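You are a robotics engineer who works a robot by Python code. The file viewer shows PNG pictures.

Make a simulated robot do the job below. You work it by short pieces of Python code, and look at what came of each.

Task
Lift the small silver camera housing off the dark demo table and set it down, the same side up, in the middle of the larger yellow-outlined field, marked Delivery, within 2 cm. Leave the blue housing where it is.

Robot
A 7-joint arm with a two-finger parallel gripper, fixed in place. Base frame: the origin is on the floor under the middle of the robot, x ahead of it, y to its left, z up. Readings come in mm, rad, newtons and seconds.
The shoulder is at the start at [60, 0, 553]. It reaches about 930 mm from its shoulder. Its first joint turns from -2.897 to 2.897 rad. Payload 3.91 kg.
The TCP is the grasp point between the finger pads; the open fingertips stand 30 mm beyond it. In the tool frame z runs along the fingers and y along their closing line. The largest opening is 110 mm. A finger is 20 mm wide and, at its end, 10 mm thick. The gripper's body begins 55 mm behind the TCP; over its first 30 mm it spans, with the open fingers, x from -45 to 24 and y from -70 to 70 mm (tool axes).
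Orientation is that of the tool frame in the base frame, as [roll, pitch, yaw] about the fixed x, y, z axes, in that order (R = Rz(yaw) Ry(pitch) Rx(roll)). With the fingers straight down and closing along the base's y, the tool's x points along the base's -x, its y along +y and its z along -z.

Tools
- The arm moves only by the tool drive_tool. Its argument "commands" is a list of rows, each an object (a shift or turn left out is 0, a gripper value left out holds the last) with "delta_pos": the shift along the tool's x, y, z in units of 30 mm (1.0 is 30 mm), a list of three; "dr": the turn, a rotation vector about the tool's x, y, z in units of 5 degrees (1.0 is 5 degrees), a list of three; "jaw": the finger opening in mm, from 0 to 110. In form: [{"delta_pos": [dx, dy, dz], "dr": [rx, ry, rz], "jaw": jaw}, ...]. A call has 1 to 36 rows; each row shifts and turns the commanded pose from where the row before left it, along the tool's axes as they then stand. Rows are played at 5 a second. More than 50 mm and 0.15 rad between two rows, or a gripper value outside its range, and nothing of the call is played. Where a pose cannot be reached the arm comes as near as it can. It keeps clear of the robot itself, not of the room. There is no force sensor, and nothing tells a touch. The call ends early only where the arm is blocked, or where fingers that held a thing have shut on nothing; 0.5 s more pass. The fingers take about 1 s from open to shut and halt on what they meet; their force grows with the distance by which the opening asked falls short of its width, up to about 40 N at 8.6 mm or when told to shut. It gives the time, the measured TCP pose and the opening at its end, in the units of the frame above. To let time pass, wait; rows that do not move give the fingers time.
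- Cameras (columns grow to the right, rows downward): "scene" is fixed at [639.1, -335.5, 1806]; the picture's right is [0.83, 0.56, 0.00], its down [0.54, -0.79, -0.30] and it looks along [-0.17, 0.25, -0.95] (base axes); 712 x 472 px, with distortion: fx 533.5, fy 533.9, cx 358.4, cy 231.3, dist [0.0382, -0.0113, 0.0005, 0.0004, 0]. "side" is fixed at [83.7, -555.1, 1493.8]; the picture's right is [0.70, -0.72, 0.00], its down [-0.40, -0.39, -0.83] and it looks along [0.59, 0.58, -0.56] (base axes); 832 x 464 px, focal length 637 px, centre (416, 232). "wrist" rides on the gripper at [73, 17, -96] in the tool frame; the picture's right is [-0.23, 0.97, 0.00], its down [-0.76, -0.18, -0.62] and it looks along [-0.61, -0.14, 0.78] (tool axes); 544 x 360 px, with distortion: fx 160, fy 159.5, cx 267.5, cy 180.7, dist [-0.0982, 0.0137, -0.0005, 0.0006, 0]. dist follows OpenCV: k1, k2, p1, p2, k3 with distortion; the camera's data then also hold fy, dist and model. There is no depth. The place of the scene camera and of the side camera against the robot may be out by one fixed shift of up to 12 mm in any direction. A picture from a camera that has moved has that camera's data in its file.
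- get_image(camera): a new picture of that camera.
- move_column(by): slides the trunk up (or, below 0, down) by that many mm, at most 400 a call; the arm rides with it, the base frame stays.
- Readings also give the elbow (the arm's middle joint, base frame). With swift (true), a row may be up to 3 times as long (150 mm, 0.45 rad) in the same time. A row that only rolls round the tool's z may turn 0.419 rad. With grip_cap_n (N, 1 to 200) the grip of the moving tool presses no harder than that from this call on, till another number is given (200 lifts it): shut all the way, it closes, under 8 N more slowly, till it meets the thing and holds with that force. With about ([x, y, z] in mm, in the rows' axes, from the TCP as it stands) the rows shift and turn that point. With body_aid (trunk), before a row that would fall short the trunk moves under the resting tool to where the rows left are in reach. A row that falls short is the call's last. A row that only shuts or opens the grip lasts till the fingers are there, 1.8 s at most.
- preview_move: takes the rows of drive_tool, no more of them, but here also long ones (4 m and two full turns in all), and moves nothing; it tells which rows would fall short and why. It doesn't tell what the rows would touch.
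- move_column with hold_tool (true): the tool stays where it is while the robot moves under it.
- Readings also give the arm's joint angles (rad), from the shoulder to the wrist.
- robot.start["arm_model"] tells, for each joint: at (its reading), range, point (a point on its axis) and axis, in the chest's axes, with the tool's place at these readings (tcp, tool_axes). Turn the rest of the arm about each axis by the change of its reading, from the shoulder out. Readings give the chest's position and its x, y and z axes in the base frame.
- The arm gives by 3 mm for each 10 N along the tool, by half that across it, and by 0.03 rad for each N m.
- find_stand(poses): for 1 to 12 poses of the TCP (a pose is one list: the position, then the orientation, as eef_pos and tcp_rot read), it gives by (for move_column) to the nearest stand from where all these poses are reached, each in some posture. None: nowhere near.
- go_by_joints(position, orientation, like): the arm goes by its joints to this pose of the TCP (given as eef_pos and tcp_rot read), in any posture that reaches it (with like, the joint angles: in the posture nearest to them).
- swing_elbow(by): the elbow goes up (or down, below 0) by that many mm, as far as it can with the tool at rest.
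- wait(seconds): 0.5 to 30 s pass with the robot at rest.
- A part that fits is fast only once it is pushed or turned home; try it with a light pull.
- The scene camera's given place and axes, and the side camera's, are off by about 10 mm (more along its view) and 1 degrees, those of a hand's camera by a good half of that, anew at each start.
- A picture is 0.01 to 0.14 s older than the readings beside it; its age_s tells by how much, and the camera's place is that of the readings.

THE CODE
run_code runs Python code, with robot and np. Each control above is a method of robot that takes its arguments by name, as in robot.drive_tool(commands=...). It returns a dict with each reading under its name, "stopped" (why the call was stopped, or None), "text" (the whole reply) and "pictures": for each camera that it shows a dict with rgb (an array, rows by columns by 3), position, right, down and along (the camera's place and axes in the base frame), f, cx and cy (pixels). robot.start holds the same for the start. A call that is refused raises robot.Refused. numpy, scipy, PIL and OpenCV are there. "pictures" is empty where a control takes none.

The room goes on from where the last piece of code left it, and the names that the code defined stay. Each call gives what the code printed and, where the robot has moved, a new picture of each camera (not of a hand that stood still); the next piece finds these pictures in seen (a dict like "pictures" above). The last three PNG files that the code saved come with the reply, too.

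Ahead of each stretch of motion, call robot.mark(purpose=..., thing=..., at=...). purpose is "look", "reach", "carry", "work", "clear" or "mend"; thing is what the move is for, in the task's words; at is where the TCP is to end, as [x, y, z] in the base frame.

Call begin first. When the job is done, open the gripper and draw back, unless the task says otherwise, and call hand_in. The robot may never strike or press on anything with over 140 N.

Request:
begin()

```text
The code runs in /workdir/runs/start0.
time_s: 0.0
eef_pos: [432.2, 349.8, 830.1]
tcp_rot: [-3.139, -0.002, 3.14]
finger_gap: 109.9
joint angles: [-0.731, 0.468, 0.047, 0.709, -0.023, 1.963, 0.764]
elbow: [209.2, 137.4, 870.1]
trunk travel left (down, up): [-108.0, 82.0]
chest position: [0.5, 2.1, 552.4]
chest axes: [[1.0, 0.0, -0.0017], [0.0, 1.0, -0.003], [0.0017, 0.003, 1.0]]
at 0 s; pictures: scene, wrist, side
```

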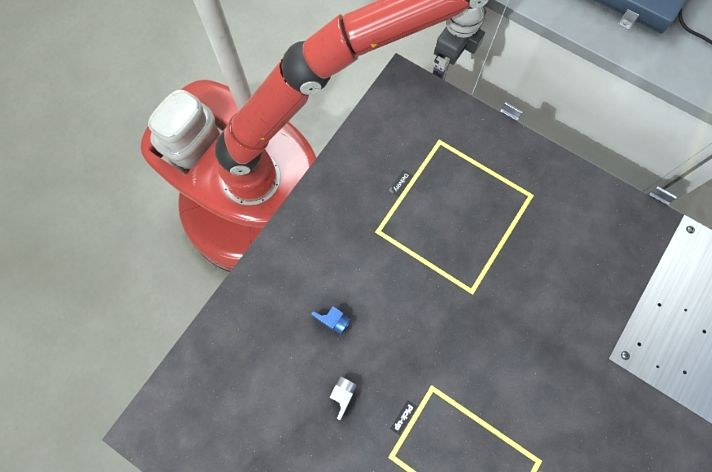

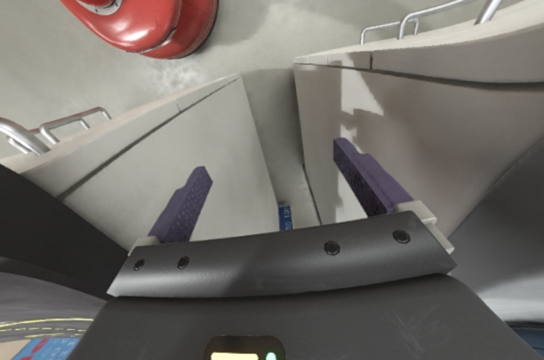

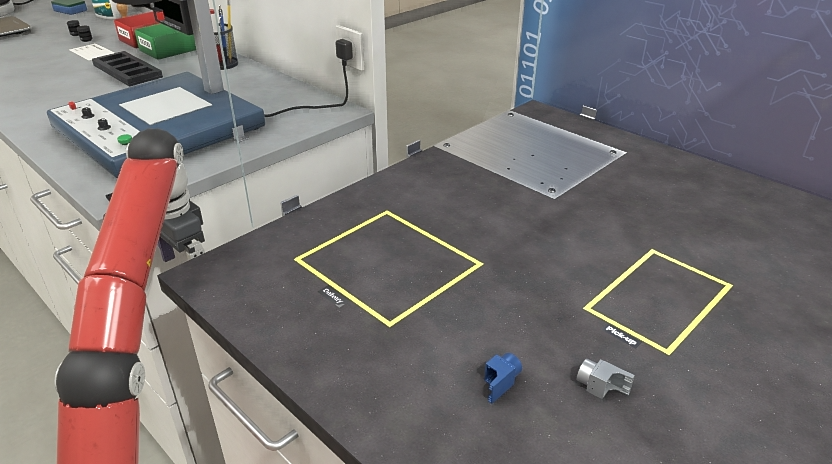

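```python
import cv2
from PIL import Image
S=robot.start
print({k:v for k,v in S.items() if k not in('pictures','text')})
for c,p in S['pictures'].items():
    print(c,{k:v for k,v in p.items() if k!='rgb'})
def crop(rgb,x0,y0,x1,y1,s,name):
    im=Image.fromarray(rgb[y0:y1,x0:x1]).resize(((x1-x0)*s,(y1-y0)*s),Image.BICUBIC); im.save(name)
P=S['pictures']
crop(P['scene']['rgb'],295,290,385,435,7,'a.png')
crop(P['side']['rgb'],470,335,650,420,7,'b.png')
crop(P['side']['rgb'],100,0,460,330,3,'c.png')
```

```text
{'stopped': None, 'time_s': 0.0, 'eef_pos': [432.2, 349.8, 830.1], 'tcp_rot': [-3.139, -0.002, 3.14], 'finger_gap': 109.9, 'joint angles': [-0.731, 0.468, 0.047, 0.709, -0.023, 1.963, 0.764], 'elbow': [209.2, 137.4, 870.1], 'trunk travel left (down, up)': [-108.0, 82.0], 'chest position': [0.5, 2.1, 552.4], 'chest axes': [[1.0, 0.0, -0.0017], [0.0, 1.0, -0.003], [0.0017, 0.003, 1.0]], 'arm_model': {'at': [-0.73094, 0.46775, 0.0473, 0.70913, -0.02199, 1.96332, 0.76445], 'range': [[-2.86234, 2.86234], [-1.46608, 2.05949], [-2.56563, 2.56563], [0.03491, 2.56563], [-2.86234, 2.86234], [-2.00713, 2.00713], [-3.00197, 3.00197]], 'point': [[59.3, -1.2, -167.2], [59.1, -1.7, 0.3], [96.6, 31.8, 100.7], [208.2, 134.0, 318.1], [271.9, 193.7, 395.9], [428.3, 343.6, 486.9], [428.5, 343.9, 416.9]], 'axis': [[0.0017, 0.003, -1.0], [-0.6676, 0.7445, 0.0011], [0.3341, 0.2983, 0.8941], [-0.6982, 0.7155, 0.0223], [0.6658, 0.6377, 0.3873], [-0.6923, 0.7216, 0.0019], [0.0024, 0.0049, -1.0]], 'slides': [False, False, False, False, False, False, False], 'tcp': [428.8, 344.6, 282.0], 'tool_axes': [[-1.0, -0.0001, -0.0024], [-0.0001, 1.0, 0.0049], [0.0024, 0.0049, -1.0]]}}
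scene {'position': array([ 639.1, -335.5, 1806. ]), 'right': array([0.8259, 0.5639, 0.    ]), 'down': array([ 0.5375, -0.7873, -0.302 ]), 'along': array([-0.1703,  0.2494, -0.9533]), 'f': 533.5, 'cx': 358.4, 'cy': 231.3, 'fy': 533.9, 'dist': array([ 0.0382, -0.0113,  0.0005,  0.0004,  0.    ]), 'model': 'radial', 'age_s': 0.052}
wrist {'position': array([360.5, 366.6, 926.2]), 'right': array([ 0.2257,  0.9742, -0.0012]), 'down': array([ 0.7622, -0.1757,  0.623 ]), 'along': array([ 0.6067, -0.1416, -0.7822]), 'f': 160.0, 'cx': 267.5, 'cy': 180.7, 'fy': 159.5, 'dist': array([-0.0982,  0.0137, -0.0005,  0.0006,  0.    ]), 'model': 'radial', 'age_s': 0.039}
side {'position': array([  83.7, -555.1, 1493.8]), 'right': array([ 0.6991, -0.7151,  0.    ]), 'down': array([-0.403 , -0.3939, -0.8261]), 'along': array([ 0.5907,  0.5775, -0.5635]), 'f': 637.4, 'cx': 416.0, 'cy': 232.0, 'age_s': 0.054}
at 0 s; pictures: a.png, b.png, c.png
```

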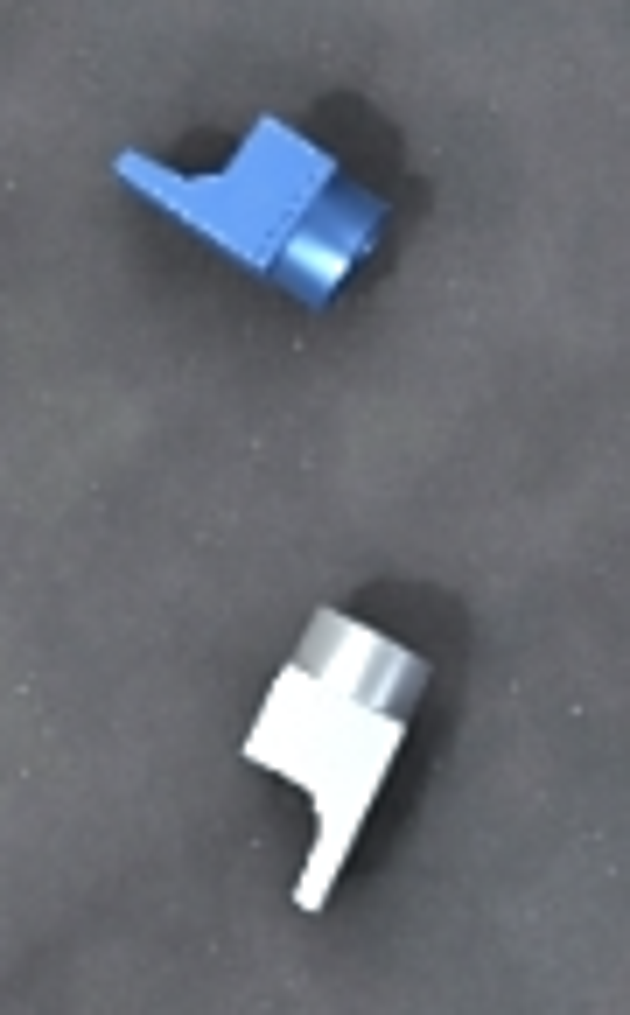

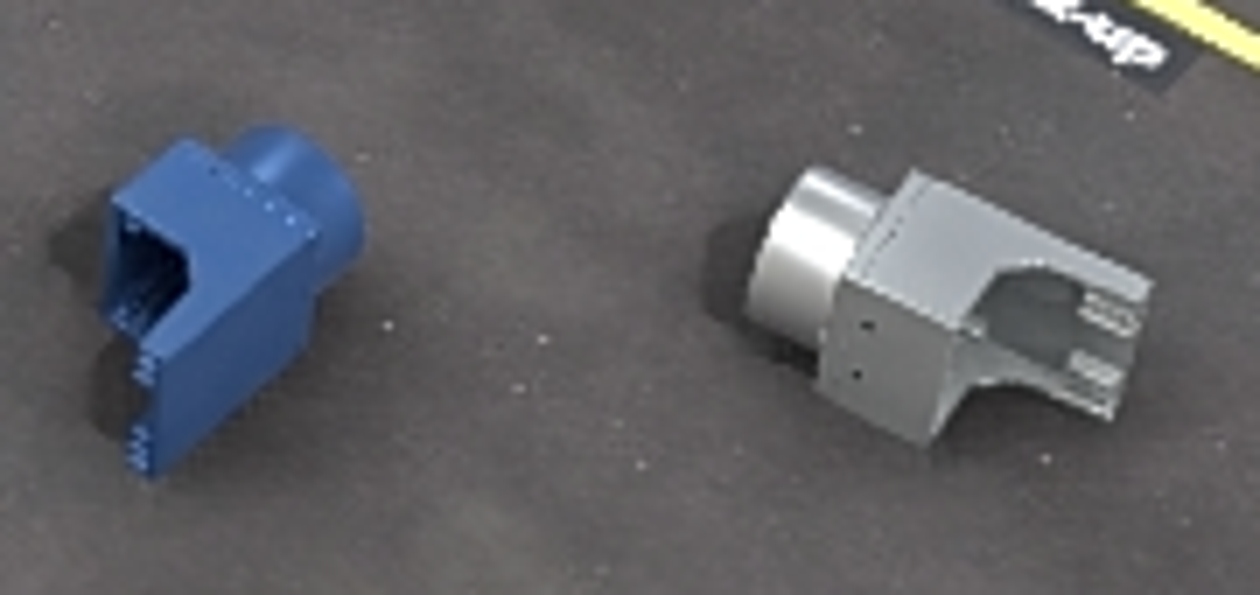

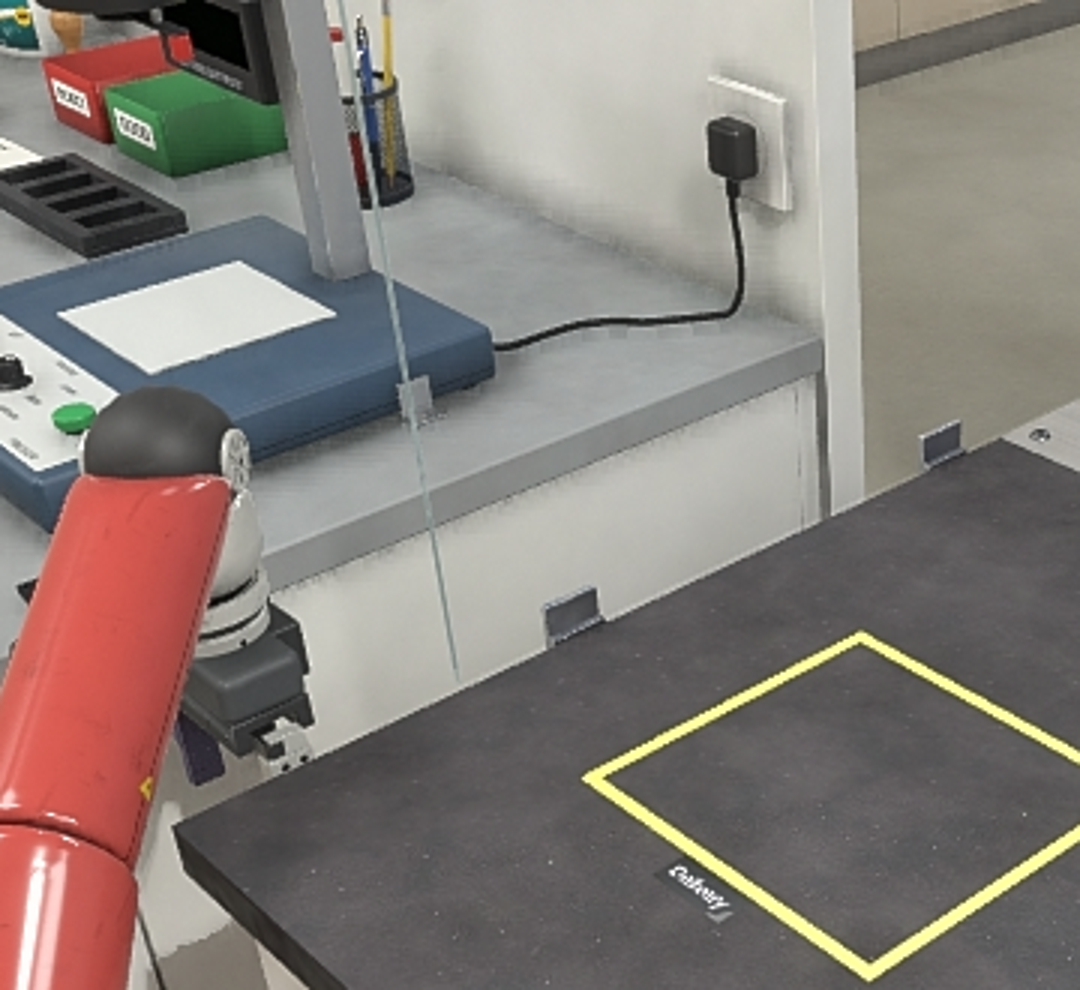

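```python
def K(p): return np.array([[p['f'],0,p['cx']],[0,p.get('fy',p['f']),p['cy']],[0,0,1.]])
def Rm(p): return np.array([p['right'],p['down'],p['along']]).T
def D(p): return np.array(p.get('dist',np.zeros(5)),float)
def ray(p,uv):
    n=cv2.undistortPointsIter(np.array([[uv]],float),K(p),D(p),None,None,(3,100,1e-9))[0,0]
    d=Rm(p)@np.array([n[0],n[1],1]); return np.array(p['position'],float),d/np.linalg.norm(d)
def onz(p,uv,z):
    o,d=ray(p,uv); return o+d*(z-o[2])/d[2]
def proj(p,X):
    X=np.atleast_2d(X).astype(float); Xc=(X-p['position'])@Rm(p)
    return cv2.projectPoints(Xc,np.zeros(3),np.zeros(3),K(p),D(p))[0][:,0]
def tri(*obs):
    A=np.zeros((3,3));b=np.zeros(3);rs=[]
    for p,uv in obs:
        o,d=ray(p,uv);M=np.eye(3)-np.outer(d,d);A+=M;b+=M@o;rs.append((o,M))
    X=np.linalg.solve(A,b); return X,[round(float(np.linalg.norm(M@(X-o))),1) for o,M in rs]
np.set_printoptions(precision=1,suppress=True)
sc,sd=P['scene'],P['side']
pairs={'D near-left':((440,140.5),(295,259.5)),'D far-left':((533,195.5),(387,211)),'D far-right':((472.5,293.5),(483.5,264)),'D near-right':((375.5,232),(390,326)),
'P near-left':((431.5,386),(584,308)),'P far-left':((542,461),(652.5,250)),'P near-right':((389,457.5),(669,354)),
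'table corner':((396,54),(158,275)),'plate nr':((610,358.5),(554.5,198)),'plate nl':((684,215),(434,146)),'screw':((625,355),(552,190)),
'glass foot':((471,95),(252.5,227)),'clip':((512,111),(291,206)),'upper clip':((629,18),(238,133)),
'sil A':((295+287/7,290+663/7),(470+845/7,335+277/7)),'sil B':((295+407/7,290+725/7),(470+914/7,335+170/7)),'sil C':((295+243/7,290+752/7),(470+955/7,335+330/7)),'sil tip':((295+319/7,290+912/7),(470+1153/7,335+283/7))}
for k,(a,b) in pairs.items(): print(k,*tri((sc,a),(sd,b)))
crop(P['scene']['rgb'],380,0,712,230,3,'a.png')
crop(P['wrist']['rgb'],0,0,544,360,2,'b.png')
```

```text
D near-left [508.2 123.1 915.4] [4.8, 4.8]
D far-left [701.5 124.  914.3] [4.8, 4.8]
D far-right [702.6 -87.5 912. ] [3.9, 3.9]
D near-right [507.  -89.4 915.7] [2.8, 2.8]
P near-left [ 723.7 -251.9  910.4] [1.9, 1.9]
P far-left [ 922.7 -250.2  905.8] [3.5, 3.5]
P near-right [ 724.7 -377.5  908.8] [0.7, 0.7]
table corner [341.8 229.5 920.8] [5.0, 5.0]
plate nr [939.1 -54.1 911.7] [4.3, 4.3]
plate nl [935.2 235.6 915. ] [7.1, 7.1]
screw [955.8 -36.6 914. ] [4.8, 4.8]
glass foot [507.3 232.4 923.7] [4.0, 4.0]
clip [588.7 243.1 924. ] [6.5, 6.5]
upper clip [675.  538.  932.5] [6.8, 6.8]
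sil A [ 597.  -336.3  938.5] [1.2, 1.2]
sil B [ 626.4 -331.9  938.7] [1.0, 1.0]
sil C [ 599.5 -356.3  938.8] [0.3, 0.3]
sil tip [ 632.3 -374.1  938. ] [0.4, 0.4]
at 0 s; pictures: a.png, b.png
```

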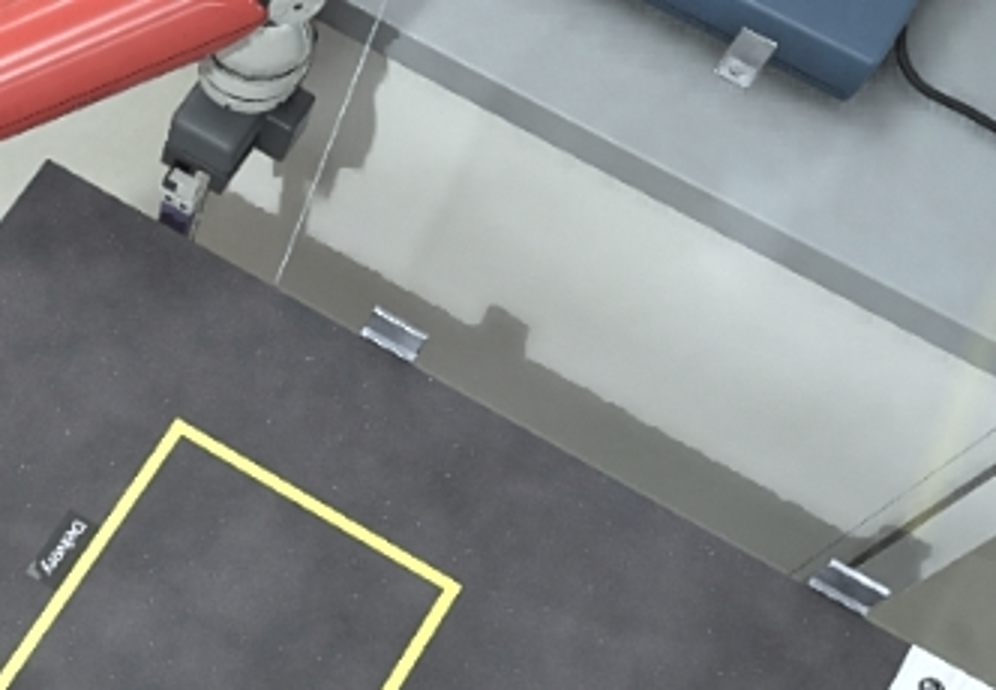

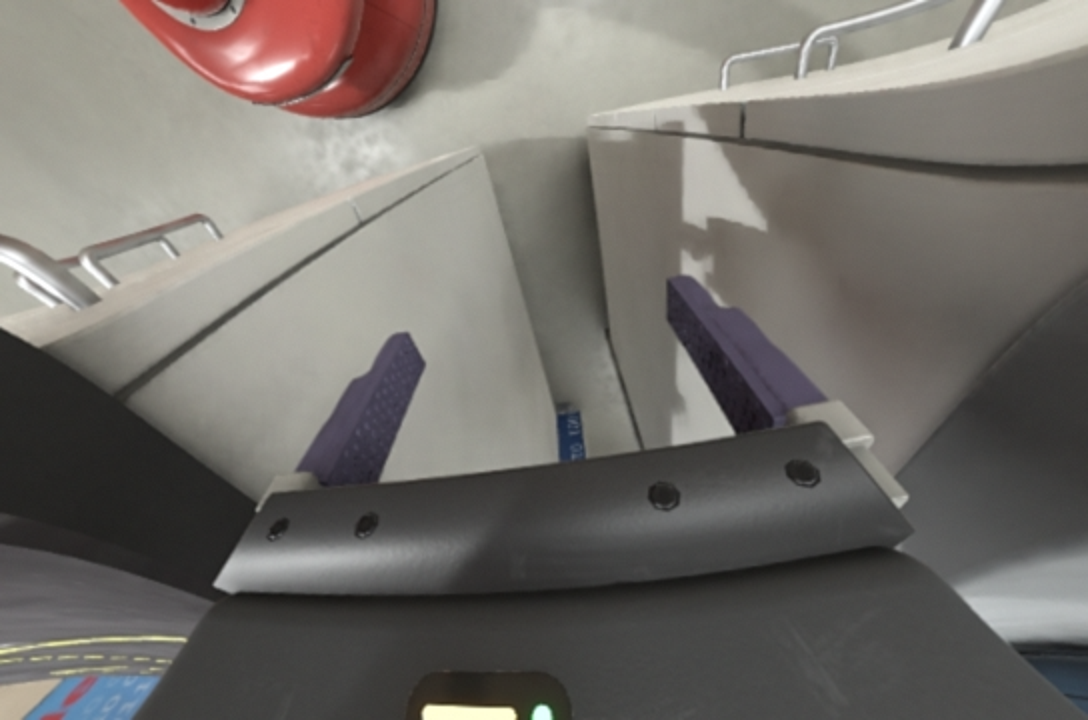

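```python
from scipy.spatial.transform import Rotation as Rot, Slerp
from scipy.optimize import least_squares
AM=S['arm_model'];Q0=np.array(AM['at']);PT=np.array(AM['point']);AX=np.array(AM['axis']);AX/=np.linalg.norm(AX,axis=1)[:,None]
RG=np.array(AM['range']);CA=np.array(S['chest axes']).T
def fk(q,chest):
    R=np.eye(3);t=np.zeros(3);pts=[]
    for i in range(7):
        pts.append(R@PT[i]+t)
        Ri=Rot.from_rotvec(AX[i]*(q[i]-Q0[i])).as_matrix()
        t=R@(PT[i]-Ri@PT[i])+t;R=R@Ri
    p=R@np.array(AM['tcp'])+t;Rt=R@np.array(AM['tool_axes']).T
    return CA@p+chest,CA@Rt,np.array(pts)@CA.T+chest
ch0=np.array(S['chest position']);chT=ch0+[0,0,82]
print(fk(S['joint angles'],ch0))
def ik(p,R,q0,chest):
    def f(q):
        a,b,pts=fk(q,chest)
        n=np.cross(pts[5]-pts[1],[0,0,1]);n/=np.linalg.norm(n)
        return np.r_[a-p,200*Rot.from_matrix(b@R.T).as_rotvec(),0.02*n@(pts[3]-pts[1])]
    r=least_squares(f,np.clip(q0,RG[:,0]+1e-3,RG[:,1]-1e-3),bounds=(RG[:,0],RG[:,1]))
    return r.x,np.linalg.norm(r.fun[:6])
def ori(az,th,top=True):
    az,th=np.radians([az,th]);d=np.array([np.cos(az),np.sin(az),0])
    z=np.sin(th)*d+[0,0,-np.cos(th)];x=np.cos(th)*d+[0,0,np.sin(th)]
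    if not top:x=-x
    return np.array([x,np.cross(z,x),z]).T
def dbox(X,lo,hi): return np.linalg.norm(np.maximum(0,np.maximum(np.array(lo)-X,X-np.array(hi))),axis=-1)
TB=([340,-900,870],[1300,235,915])
def clr(pts):
    s=np.linspace(0,1,40)[:,None]
    return [round(dbox(pts[a]+(pts[b]-pts[a])*s,*TB).min()) for a,b in((1,3),(3,5))]
for nm,az,tip in(('sides',-82,[613,-353,924]),('ends',8,[634,-345,924])):
    for th in(40,45,50,55,60,65):
        R=ori(az,th);p=np.array(tip)-30*R[:,2]
        q,e=ik(p,R,[0.6,0.6,0,0.6,0.8 if az<0 else -0.8,1.2,-2 if az<0 else 2],chT)
        pts=fk(q,chT)[2];print(nm,th,np.round(q,2).tolist(),round(e,1),pts[3],clr(pts))
crop(P['scene']['rgb'],130,0,500,290,3,'a.png')
crop(P['side']['rgb'],30,110,290,464,3,'b.png')
for c in(sc,sd):print(proj(c,fk(S['joint angles'],ch0)[2]),proj(c,P['wrist']['position']))
```

```text
(array([430.1, 347.5, 832.5]), array([[-1.,  0.,  0.],
       [ 0.,  1.,  0.],
       [-0.,  0., -1.]]), array([[  59.5,    0.4,  385.1],
       [  59.6,    0.4,  552.6],
       [  97.3,   34.2,  652.8],
       [ 209.3,  137.1,  869.7],
       [ 273.1,  197. ,  947.2],
       [ 429.7,  347.2, 1037.5],
       [ 429.9,  347.2,  967.5]]))
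sides 40 [0.31, 0.79, -0.4, 0.21, -0.25, 1.68, -2.34] 10.2 [ 330.7 -102.9  874.3] [9, 0]
sides 45 [0.3, 0.8, -0.35, 0.21, -0.36, 1.66, -2.32] 0.1 [335.2 -97.8 871.3] [5, 0]
sides 50 [0.32, 0.61, 0.0, 0.61, -0.76, 1.47, -2.14] 0.0 [292.7 -76.9 919.8] [48, 26]
sides 55 [0.3, 0.54, 0.0, 0.77, -0.86, 1.38, -2.04] 0.0 [275.7 -66.5 935.4] [67, 43]
sides 60 [0.28, 0.5, 0.0, 0.9, -0.96, 1.3, -1.94] 0.0 [263.8 -58.7 945.1] [82, 51]
sides 65 [0.27, 0.47, 0.0, 1.01, -1.07, 1.25, -1.84] 0.0 [255.1 -52.9 951.7] [92, 54]
ends 40 [0.69, 0.77, -0.18, 0.21, 0.67, 1.64, 2.45] 5.2 [ 278.  -188.1  876.3] [62, 20]
ends 45 [0.73, 0.63, 0.0, 0.53, 0.58, 1.44, 2.36] 0.0 [ 245.9 -167.2  915.4] [94, 58]
ends 50 [0.75, 0.53, 0.0, 0.74, 0.67, 1.29, 2.26] 0.0 [ 222.4 -151.9  937.9] [120, 79]
ends 55 [0.77, 0.47, 0.0, 0.89, 0.77, 1.19, 2.16] 0.0 [ 206.1 -141.7  950.8] [139, 88]
ends 60 [0.79, 0.43, 0.0, 1.01, 0.89, 1.1, 2.05] 0.0 [ 193.8 -134.2  959.4] [153, 90]
ends 65 [0.8, 0.4, 0.0, 1.12, 1.02, 1.04, 1.93] 0.0 [ 184.5 -128.5  965.4] [163, 86]
[[257.9 180.2]
 [246.2 154.6]
 [258.9 133.8]
 [314.7  73. ]
 [357.4  42.7]
 [480.   -8.4]
 [471.8  19.2]] [[442.4  10.1]]
[[132.5 715.8]
 [100.6 664.9]
 [ 96.7 586.4]
 [101.6 380.5]
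 [113.5 290.9]
 [154.4 155.5]
 [164.5 194.5]] [[123.8 228.4]]
at 0 s; pictures: a.png, b.png
```

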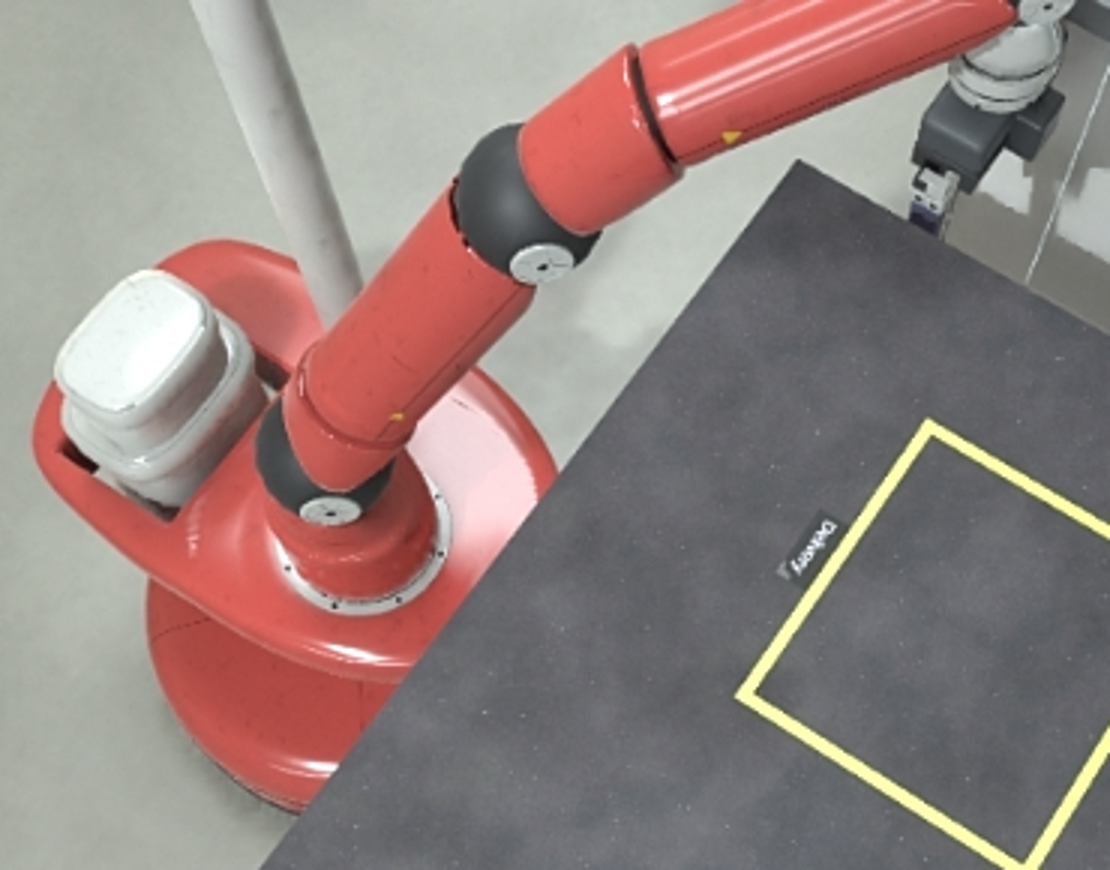

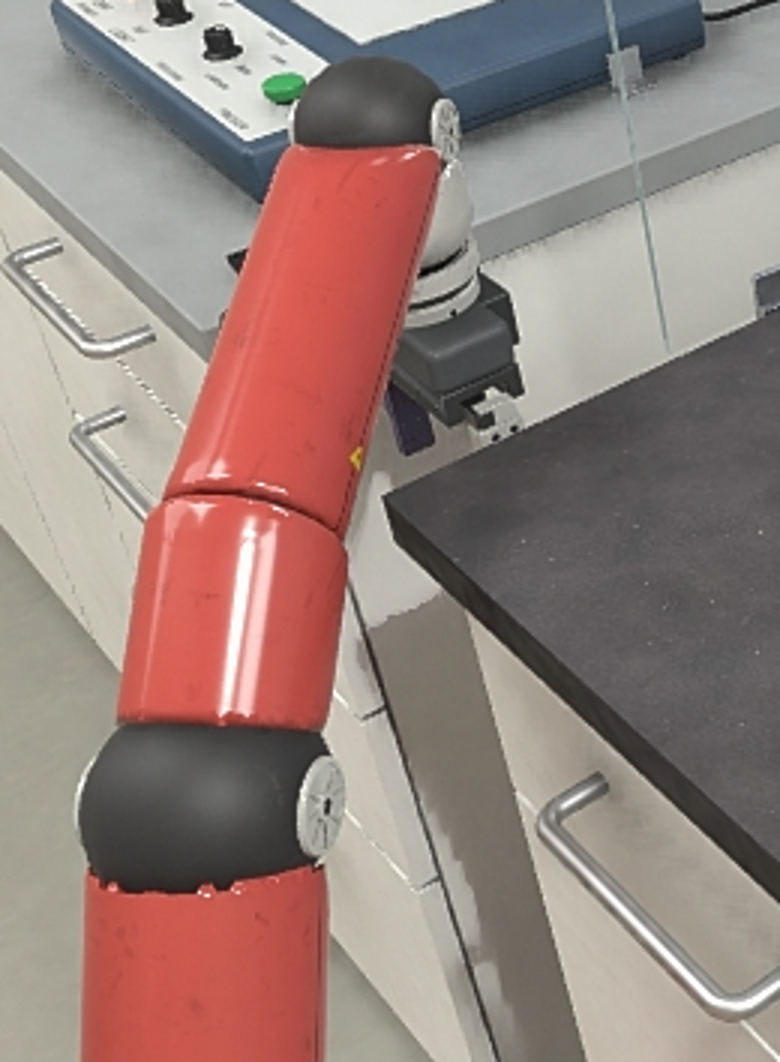

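```python
from scipy.ndimage import map_coordinates
def yellow(rgb):
    f=rgb.astype(float);return (f[...,0]+f[...,1])/2
def edge_pts(p,a,b,half=6,n=25,lo=0.12,hi=0.88):
    Y=yellow(p['rgb']);a=np.array(a,float);b=np.array(b,float);d=(b-a)/np.linalg.norm(b-a);nn=np.array([-d[1],d[0]]);out=[]
    for s in np.linspace(lo,hi,n):
        c=a+(b-a)*s;t=np.arange(-half,half+.01,.25);xy=c+t[:,None]*nn
        if xy[:,0].min()<0 or xy[:,1].min()<0 or xy[:,0].max()>Y.shape[1]-1 or xy[:,1].max()>Y.shape[0]-1:continue
        v=map_coordinates(Y,[xy[:,1],xy[:,0]],order=1);w=np.maximum(0,v-(v.max()+np.median(np.r_[v[:4],v[-4:]]))/2)
        out.append(c+nn*(w@t)/w.sum())
    return np.array(out)
def quad(p,cs):
    L=[]
    for i in range(4):
        e=edge_pts(p,cs[i],cs[(i+1)%4])
        if len(e)<4:L.append(None);continue
        m=e.mean(0);v=np.linalg.svd(e-m)[2][1];L.append(np.r_[v,-v@m])
    o=[]
    for i in range(4):
        if L[i] is None or L[i-1] is None:o.append(None);continue
        x=np.cross(L[i-1],L[i]);o.append(x[:2]/x[2])
    return o
Dsc=quad(sc,[(440,142),(531,196),(472,291),(378,232)]);Dsd=quad(sd,[(298,260),(387,213),(480,264),(390,324)])
Psc=quad(sc,[(432,388),(540,462),(500,535),(391,457)]);Psd=quad(sd,[(587,307),(653,252),(729,286),(668,351)])
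print(Dsc,Dsd,Psc,Psd,sep='\n')
crop(P['scene']['rgb'],210,35,340,185,7,'a.png')
crop(P['side']['rgb'],120,120,220,265,7,'b.png')
crop(P['side']['rgb'],45,335,155,420,7,'c.png')
```

```text
[array([439.2, 141.6]), array([530.6, 195.3]), array([471.4, 291.2]), array([377.4, 231.2])]
[array([296.4, 258.8]), array([386.5, 211.6]), array([479.9, 263.5]), array([389.4, 323.9])]
[array([431.8, 387.9]), None, None, None]
[array([586. , 307.8]), array([652.3, 250.6]), array([729. , 285.1]), array([667.6, 351.7])]
at 0 s; pictures: a.png, b.png, c.png
```

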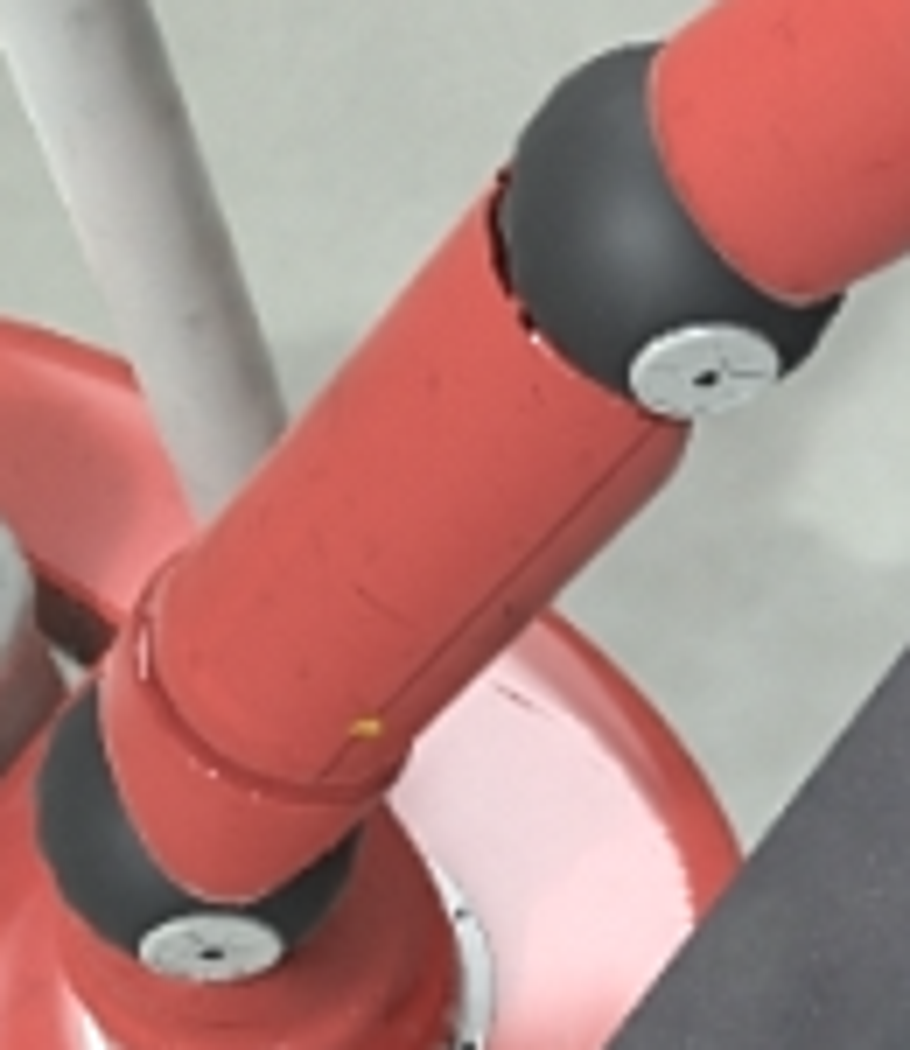

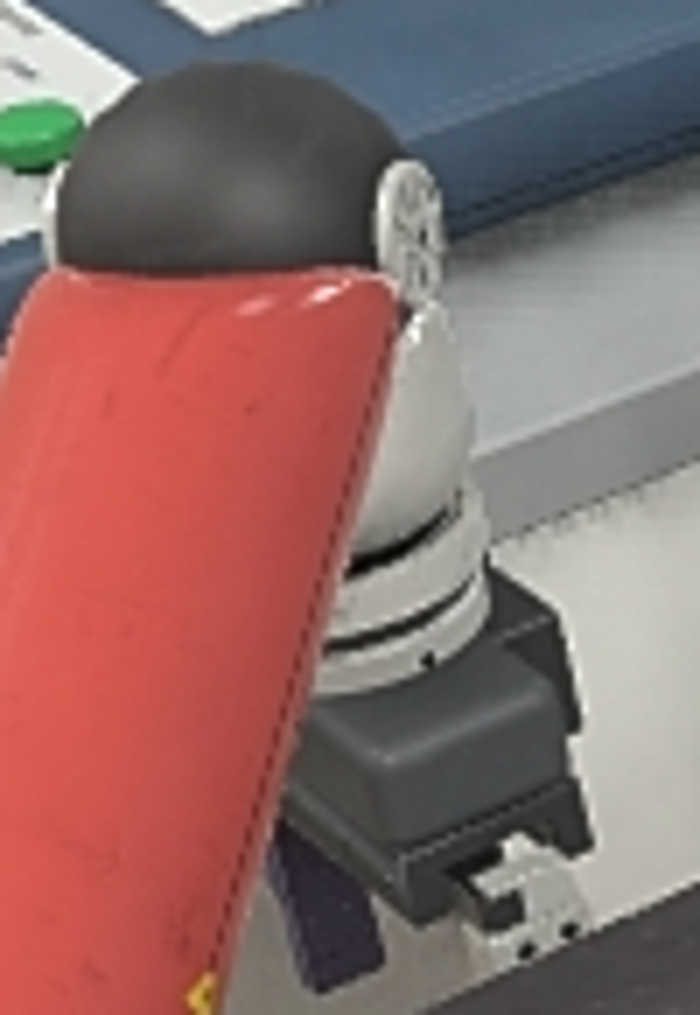

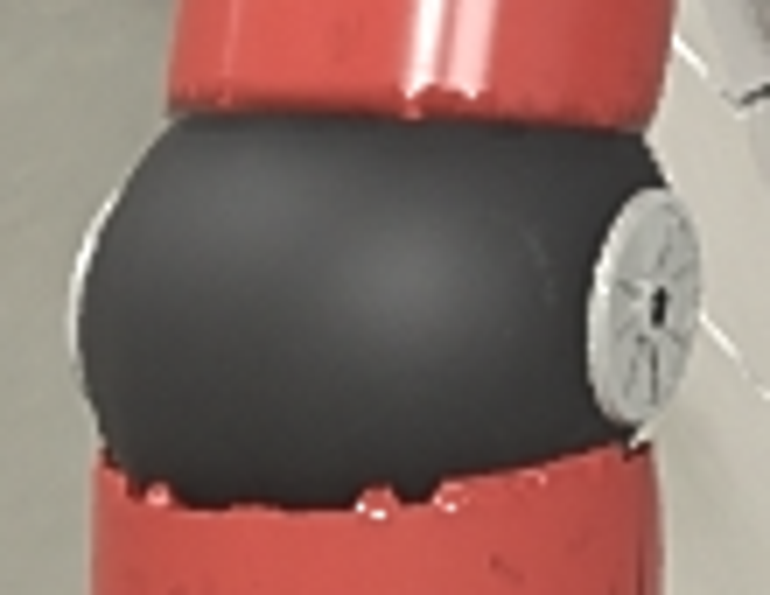

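```python
def z2p(x0,y0,s,u,v): return np.array([x0+(u+.5)/s-.5,y0+(v+.5)/s-.5])
def adj(p,d):
    q=dict(p);R=Rot.from_rotvec(d[3:6]).as_matrix()@Rm(p);q['position']=p['position']+d[:3];q['right'],q['down'],q['along']=R.T;return q
tabl=[(Dsc[i],Dsd[i]) for i in range(4)]+[(Psc[0],Psd[0]),((395.5,53.5),(158,274.5)),((541.5,460.5),(652,249.5)),((388.5,457),(668.5,353.5))]
free=[((610,358),(554,197)),((624.5,354.5),(551.5,189.5)),(z2p(295,290,7,287,663),z2p(470,335,7,845,277)),(z2p(295,290,7,407,725),z2p(470,335,7,914,170)),(z2p(295,290,7,243,752),z2p(470,335,7,955,330)),(z2p(295,290,7,319,912),z2p(470,335,7,1153,283))]
pts0=fk(S['joint angles'],ch0)[2];ax0=AX@CA.T
def res(x):
    a=adj(sc,x[:6]);b=adj(sd,x[6:12]);z=x[12];e,s,w=x[13:16];r=[x[:3]/10,x[3:6]/.015,x[6:9]/10,x[9:12]/.015,[(e-50)/3,(s-52)/5,(w-43)/3]]
    k=16
    for u,v in tabl:
        X=[x[k],x[k+1],z];k+=2;r+=[(proj(a,X)[0]-u)/.5,(proj(b,X)[0]-v)/.5]
    for u,v in free:
        X=x[k:k+3];k+=3;r+=[(proj(a,X)[0]-u)/.7,(proj(b,X)[0]-v)/.7]
    r+=[proj(a,pts0[3]-e*ax0[3])[0]-z2p(210,35,7,708,377),proj(a,pts0[1]-s*ax0[1])[0]-z2p(210,35,7,211,952),proj(b,pts0[3]-e*ax0[3])[0]-z2p(45,335,7,658,305),proj(b,pts0[5]-w*ax0[5])[0]-z2p(120,120,7,420,232)]
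    return np.concatenate(r)
x0=np.r_[np.zeros(12),912,50,52,43,np.concatenate([tri((sc,u),(sd,v))[0][:2] for u,v in tabl]),np.concatenate([tri((sc,u),(sd,v))[0] for u,v in free])]
r=least_squares(res,x0,x_scale='jac');x=r.x;sig=np.sqrt(np.diag(np.linalg.inv(r.jac.T@r.jac)))
print(r.cost,x[:3],np.degrees(x[3:6]),x[6:9],np.degrees(x[9:12]),x[12:16],sig[12:18]);print(x[16:32].reshape(-1,2));print(x[32:].reshape(-1,3));print(r.fun[-8:])
sc1,sd1=adj(sc,x[:6]),adj(sd,x[6:12]);ZT=x[12]
print('edge',onz(sc1,(102.5,439),ZT),onz(sd1,(361,463),ZT),'glass',onz(sd1,(252,227),ZT),onz(sc1,(471.5,94.5),ZT),'blue',onz(sc1,(332,318),ZT+29))
print('bench',onz(sd1,(100,221),ZT),onz(sd1,(373,112),ZT),tri((sc1,(629,18)),(sd1,(238,133))))
print(robot.preview_move(commands=[{'delta_pos':[0,0,-2],'dr':[0,-3,0]}])['text'])
```

```text
3.0089433357865882 [ 1.7 -1.7 -9.9] [ 0.  -0.5 -0.8] [-0.7 -2.1 -2.5] [-0.1 -0.1 -0. ] [901.   50.1  54.5  41.7] [2.7 2.2 3.6 2.5 2.4 3.1]
[[ 520.3  126.9]
 [ 711.4  126.1]
 [ 710.1  -83.5]
 [ 519.3  -82.4]
 [ 735.1 -255.1]
 [ 351.5  242.2]
 [ 929.8 -253.3]
 [ 731.9 -379.1]]
[[ 950.   -55.2  904.6]
 [ 966.5  -38.   906.1]
 [ 604.7 -336.7  928.9]
 [ 634.  -332.4  929.7]
 [ 606.8 -356.7  929.5]
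 [ 639.4 -375.   929.5]]
[-0.2  0.3  0.3 -0.3 -0.2 -0.2  0.2  0.3]
edge [ 347.7 -600.1  901. ] [ 346.8 -218.9  901. ] glass [522.1 250.7 901. ] [520.6 245.7 901. ] blue [ 542.  -254.7  930. ]
bench [353.2 448.  901. ] [979.5 453.4 901. ] (array([693.4, 556.2, 911.2]), [0.4, 0.4])
every row is in reach
at 0 s; pictures: scene, wrist, side
```

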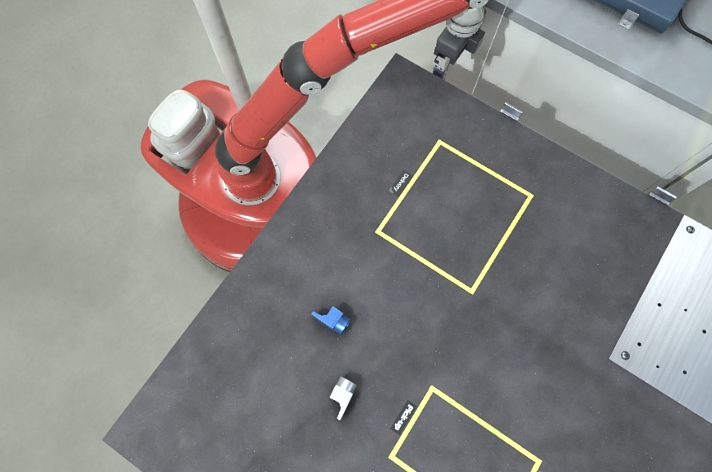

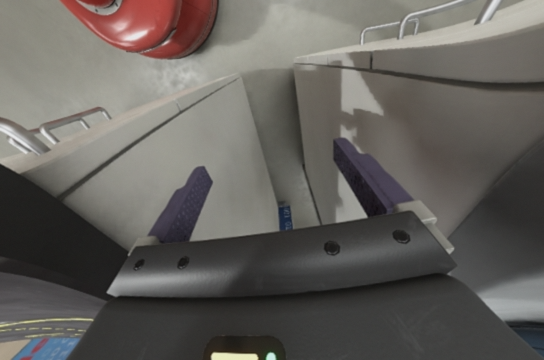

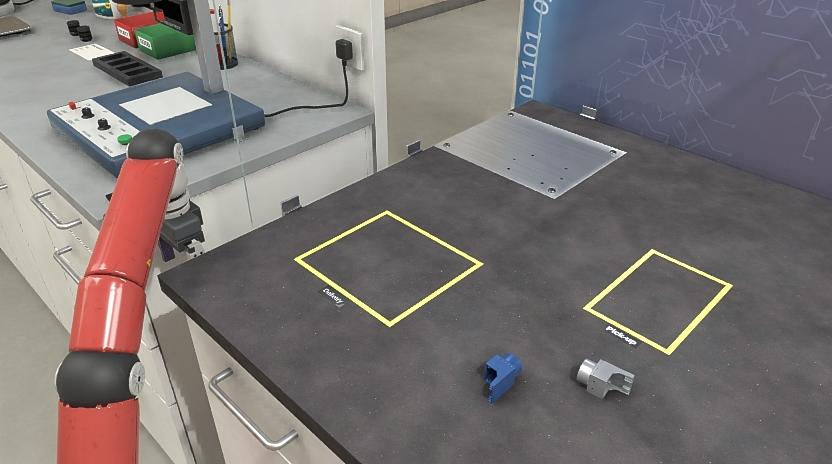

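```python
TB=([347,-900,870],[1300,250,901])
for nm,az,tip in(('sides',-82,[621.5,-353,912]),('ends',8,[641,-346,912])):
    for th in(45,50,53,55,58,60,65):
        R=ori(az,th);p=np.array(tip)-30*R[:,2]
        out=[]
        for dz in(0,-20):
            q,e=ik(p,R,[0.6,0.6,0,0.6,-0.8 if az<0 else 0.8,1.2,-2 if az<0 else 2],chT+[0,0,dz])
            pts=fk(q,chT+[0,0,dz])[2];out+=[np.round(q,2).tolist(),round(e,1),clr(pts)]
        print(nm,th,*out,robot.find_stand(poses=[list(map(float,np.r_[p,Rot.from_matrix(R).as_euler('xyz')]))])['text'])
```

```text
sides 45 [0.34, 0.76, 0.0, 0.32, -0.68, 1.62, -2.24] 0.0 [18, 0] [0.32, 0.79, -0.09, 0.21, -0.6, 1.65, -2.3] 8.0 [21, 0] by: None
sides 50 [0.32, 0.62, 0.0, 0.62, -0.77, 1.46, -2.11] 0.0 [52, 36] [0.32, 0.71, 0.0, 0.39, -0.76, 1.56, -2.21] 0.0 [27, 0] by: None
sides 53 [0.3, 0.58, 0.0, 0.72, -0.82, 1.4, -2.05] 0.0 [66, 46] [0.3, 0.64, 0.0, 0.57, -0.81, 1.47, -2.13] 0.0 [46, 15] by: None
sides 55 [0.3, 0.56, 0.0, 0.78, -0.86, 1.36, -2.02] 0.0 [73, 51] [0.3, 0.6, 0.0, 0.65, -0.85, 1.42, -2.09] 0.0 [54, 24] by: None
sides 58 [0.28, 0.53, 0.0, 0.86, -0.92, 1.32, -1.96] 0.0 [82, 57] [0.28, 0.57, 0.0, 0.74, -0.91, 1.37, -2.02] 0.0 [65, 33] by: None
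sides 60 [0.28, 0.52, 0.0, 0.9, -0.97, 1.29, -1.92] 0.0 [87, 59] [0.28, 0.54, 0.0, 0.8, -0.95, 1.34, -1.98] 0.0 [71, 37] by: None
sides 65 [0.26, 0.49, 0.0, 1.01, -1.08, 1.24, -1.82] 0.0 [97, 62] [0.26, 0.51, 0.0, 0.92, -1.06, 1.28, -1.88] 0.0 [83, 43] by: None
ends 45 [0.73, 0.62, 0.0, 0.58, 0.58, 1.4, 2.34] 0.0 [102, 71] [0.68, 0.78, -0.32, 0.21, 0.86, 1.6, 2.43] 0.4 [72, 22] by: None
ends 50 [0.74, 0.54, 0.0, 0.77, 0.67, 1.26, 2.24] 0.0 [128, 89] [0.74, 0.58, 0.0, 0.63, 0.65, 1.34, 2.3] 0.0 [113, 68] by: None
ends 53 [0.76, 0.5, 0.0, 0.86, 0.73, 1.2, 2.18] 0.0 [139, 94] [0.76, 0.53, 0.0, 0.74, 0.71, 1.26, 2.24] 0.0 [126, 77] by: None
ends 55 [0.76, 0.48, 0.0, 0.92, 0.78, 1.16, 2.14] 0.0 [146, 96] [0.76, 0.51, 0.0, 0.81, 0.75, 1.22, 2.2] 0.0 [134, 81] by: None
ends 58 [0.77, 0.45, 0.0, 0.99, 0.85, 1.11, 2.07] 0.0 [155, 97] [0.77, 0.48, 0.0, 0.89, 0.82, 1.16, 2.13] 0.0 [143, 84] by: None
ends 60 [0.78, 0.44, 0.0, 1.03, 0.9, 1.08, 2.03] 0.0 [160, 97] [0.78, 0.46, 0.0, 0.94, 0.87, 1.12, 2.09] 0.0 [149, 85] by: None
ends 65 [0.79, 0.41, 0.0, 1.13, 1.03, 1.01, 1.9] 0.0 [170, 92] [0.79, 0.42, 0.0, 1.06, 1.0, 1.05, 1.97] 0.0 [161, 82] by: None
at 0 s; pictures: scene, wrist, side
```

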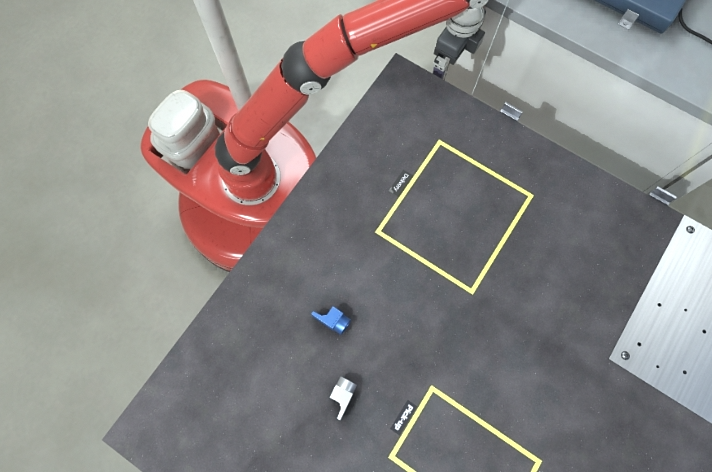

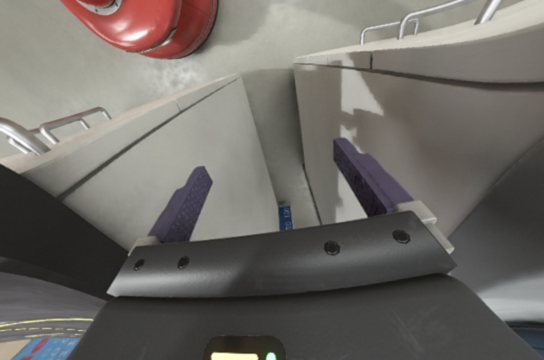

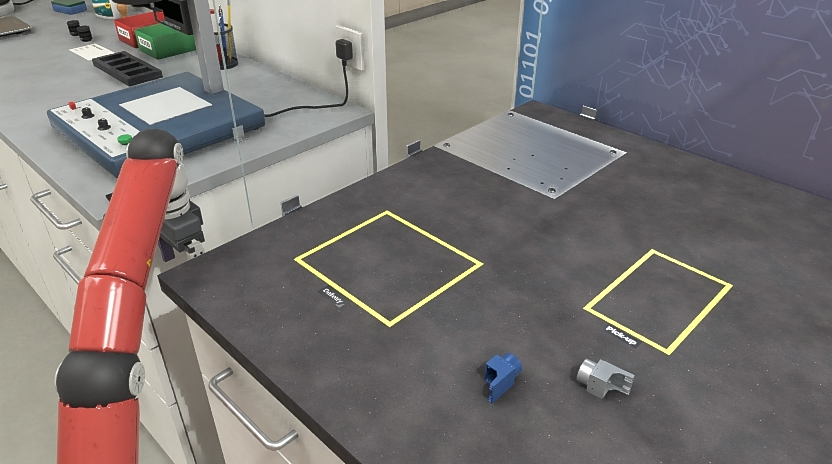

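```python
def pose(r): return np.array(r['eef_pos'],float),Rot.from_euler('xyz',r['tcp_rot']).as_matrix()
def rows_of(p,R,seq):
    out=[]
    for w in seq:
        row={'delta_pos':(R.T@(w[0]-p)/30).tolist(),'dr':(np.degrees(Rot.from_matrix(R.T@w[1]).as_rotvec())/5).tolist()}
        if len(w)>2 and w[2] is not None:row['jaw']=float(w[2])
        out.append(row);p,R=np.array(w[0],float),w[1]
    return out
def fs(p,R): return robot.find_stand(poses=[list(map(float,np.r_[p,Rot.from_matrix(R).as_euler('xyz')]))])['text']
p0,R0=pose(S)
print(fs(p0,R0))
for az,th,tip in((0,45,[615,22,912]),(0,30,[615,22,912]),(-32,45,[621,-345,912]),(-32,60,[621,-345,912]),(-32,80,[621,-345,912]),(8,55,[600,-330,912]),(8,55,[620,-340,912]),(8,55,[641,-346,912]),(8,55,[641,-346,830]),(-82,58,[621,-353,912]),(-82,58,[621,-353,830])):
    R=ori(az,th);p=np.array(tip)-30*R[:,2];print(az,th,tip,fs(p,R))
for az,th,tip in((8,55,[641,-346,912]),(8,55,[641,-346,830]),(8,50,[641,-346,830])):
    R=ori(az,th);p=np.array(tip)-30*R[:,2]
    seq=[(np.array([420,320,900.]),Rot.from_rotvec(np.radians(30)*np.array([.67,-.74,0])).as_matrix()@R0),(np.array([500,0,920.]),ori(10,45)@Rot.from_euler('z',-70,degrees=True).as_matrix()),(p,R)]
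    print(robot.preview_move(commands=rows_of(p0,R0,seq))['text'])
```

```text
by: None
0 45 [615, 22, 912] by: 0.0
0 30 [615, 22, 912] by: None
-32 45 [621, -345, 912] by: None
-32 60 [621, -345, 912] by: 0.0
-32 80 [621, -345, 912] by: 0.0
8 55 [600, -330, 912] by: None
8 55 [620, -340, 912] by: None
8 55 [641, -346, 912] by: None
8 55 [641, -346, 830] by: 0.0
-82 58 [621, -353, 912] by: None
-82 58 [621, -353, 830] by: 0.0
would fall short: row 3 (row 3: the arm is stretched; short by 16.0 mm and 0.052 rad; the last pose is in reach with the trunk moved by 50.0 mm; with body_aid the robot looks for a place from which the rows are in reach)
every row is in reach
every row is in reach
at 0 s; pictures: scene, wrist, side
```

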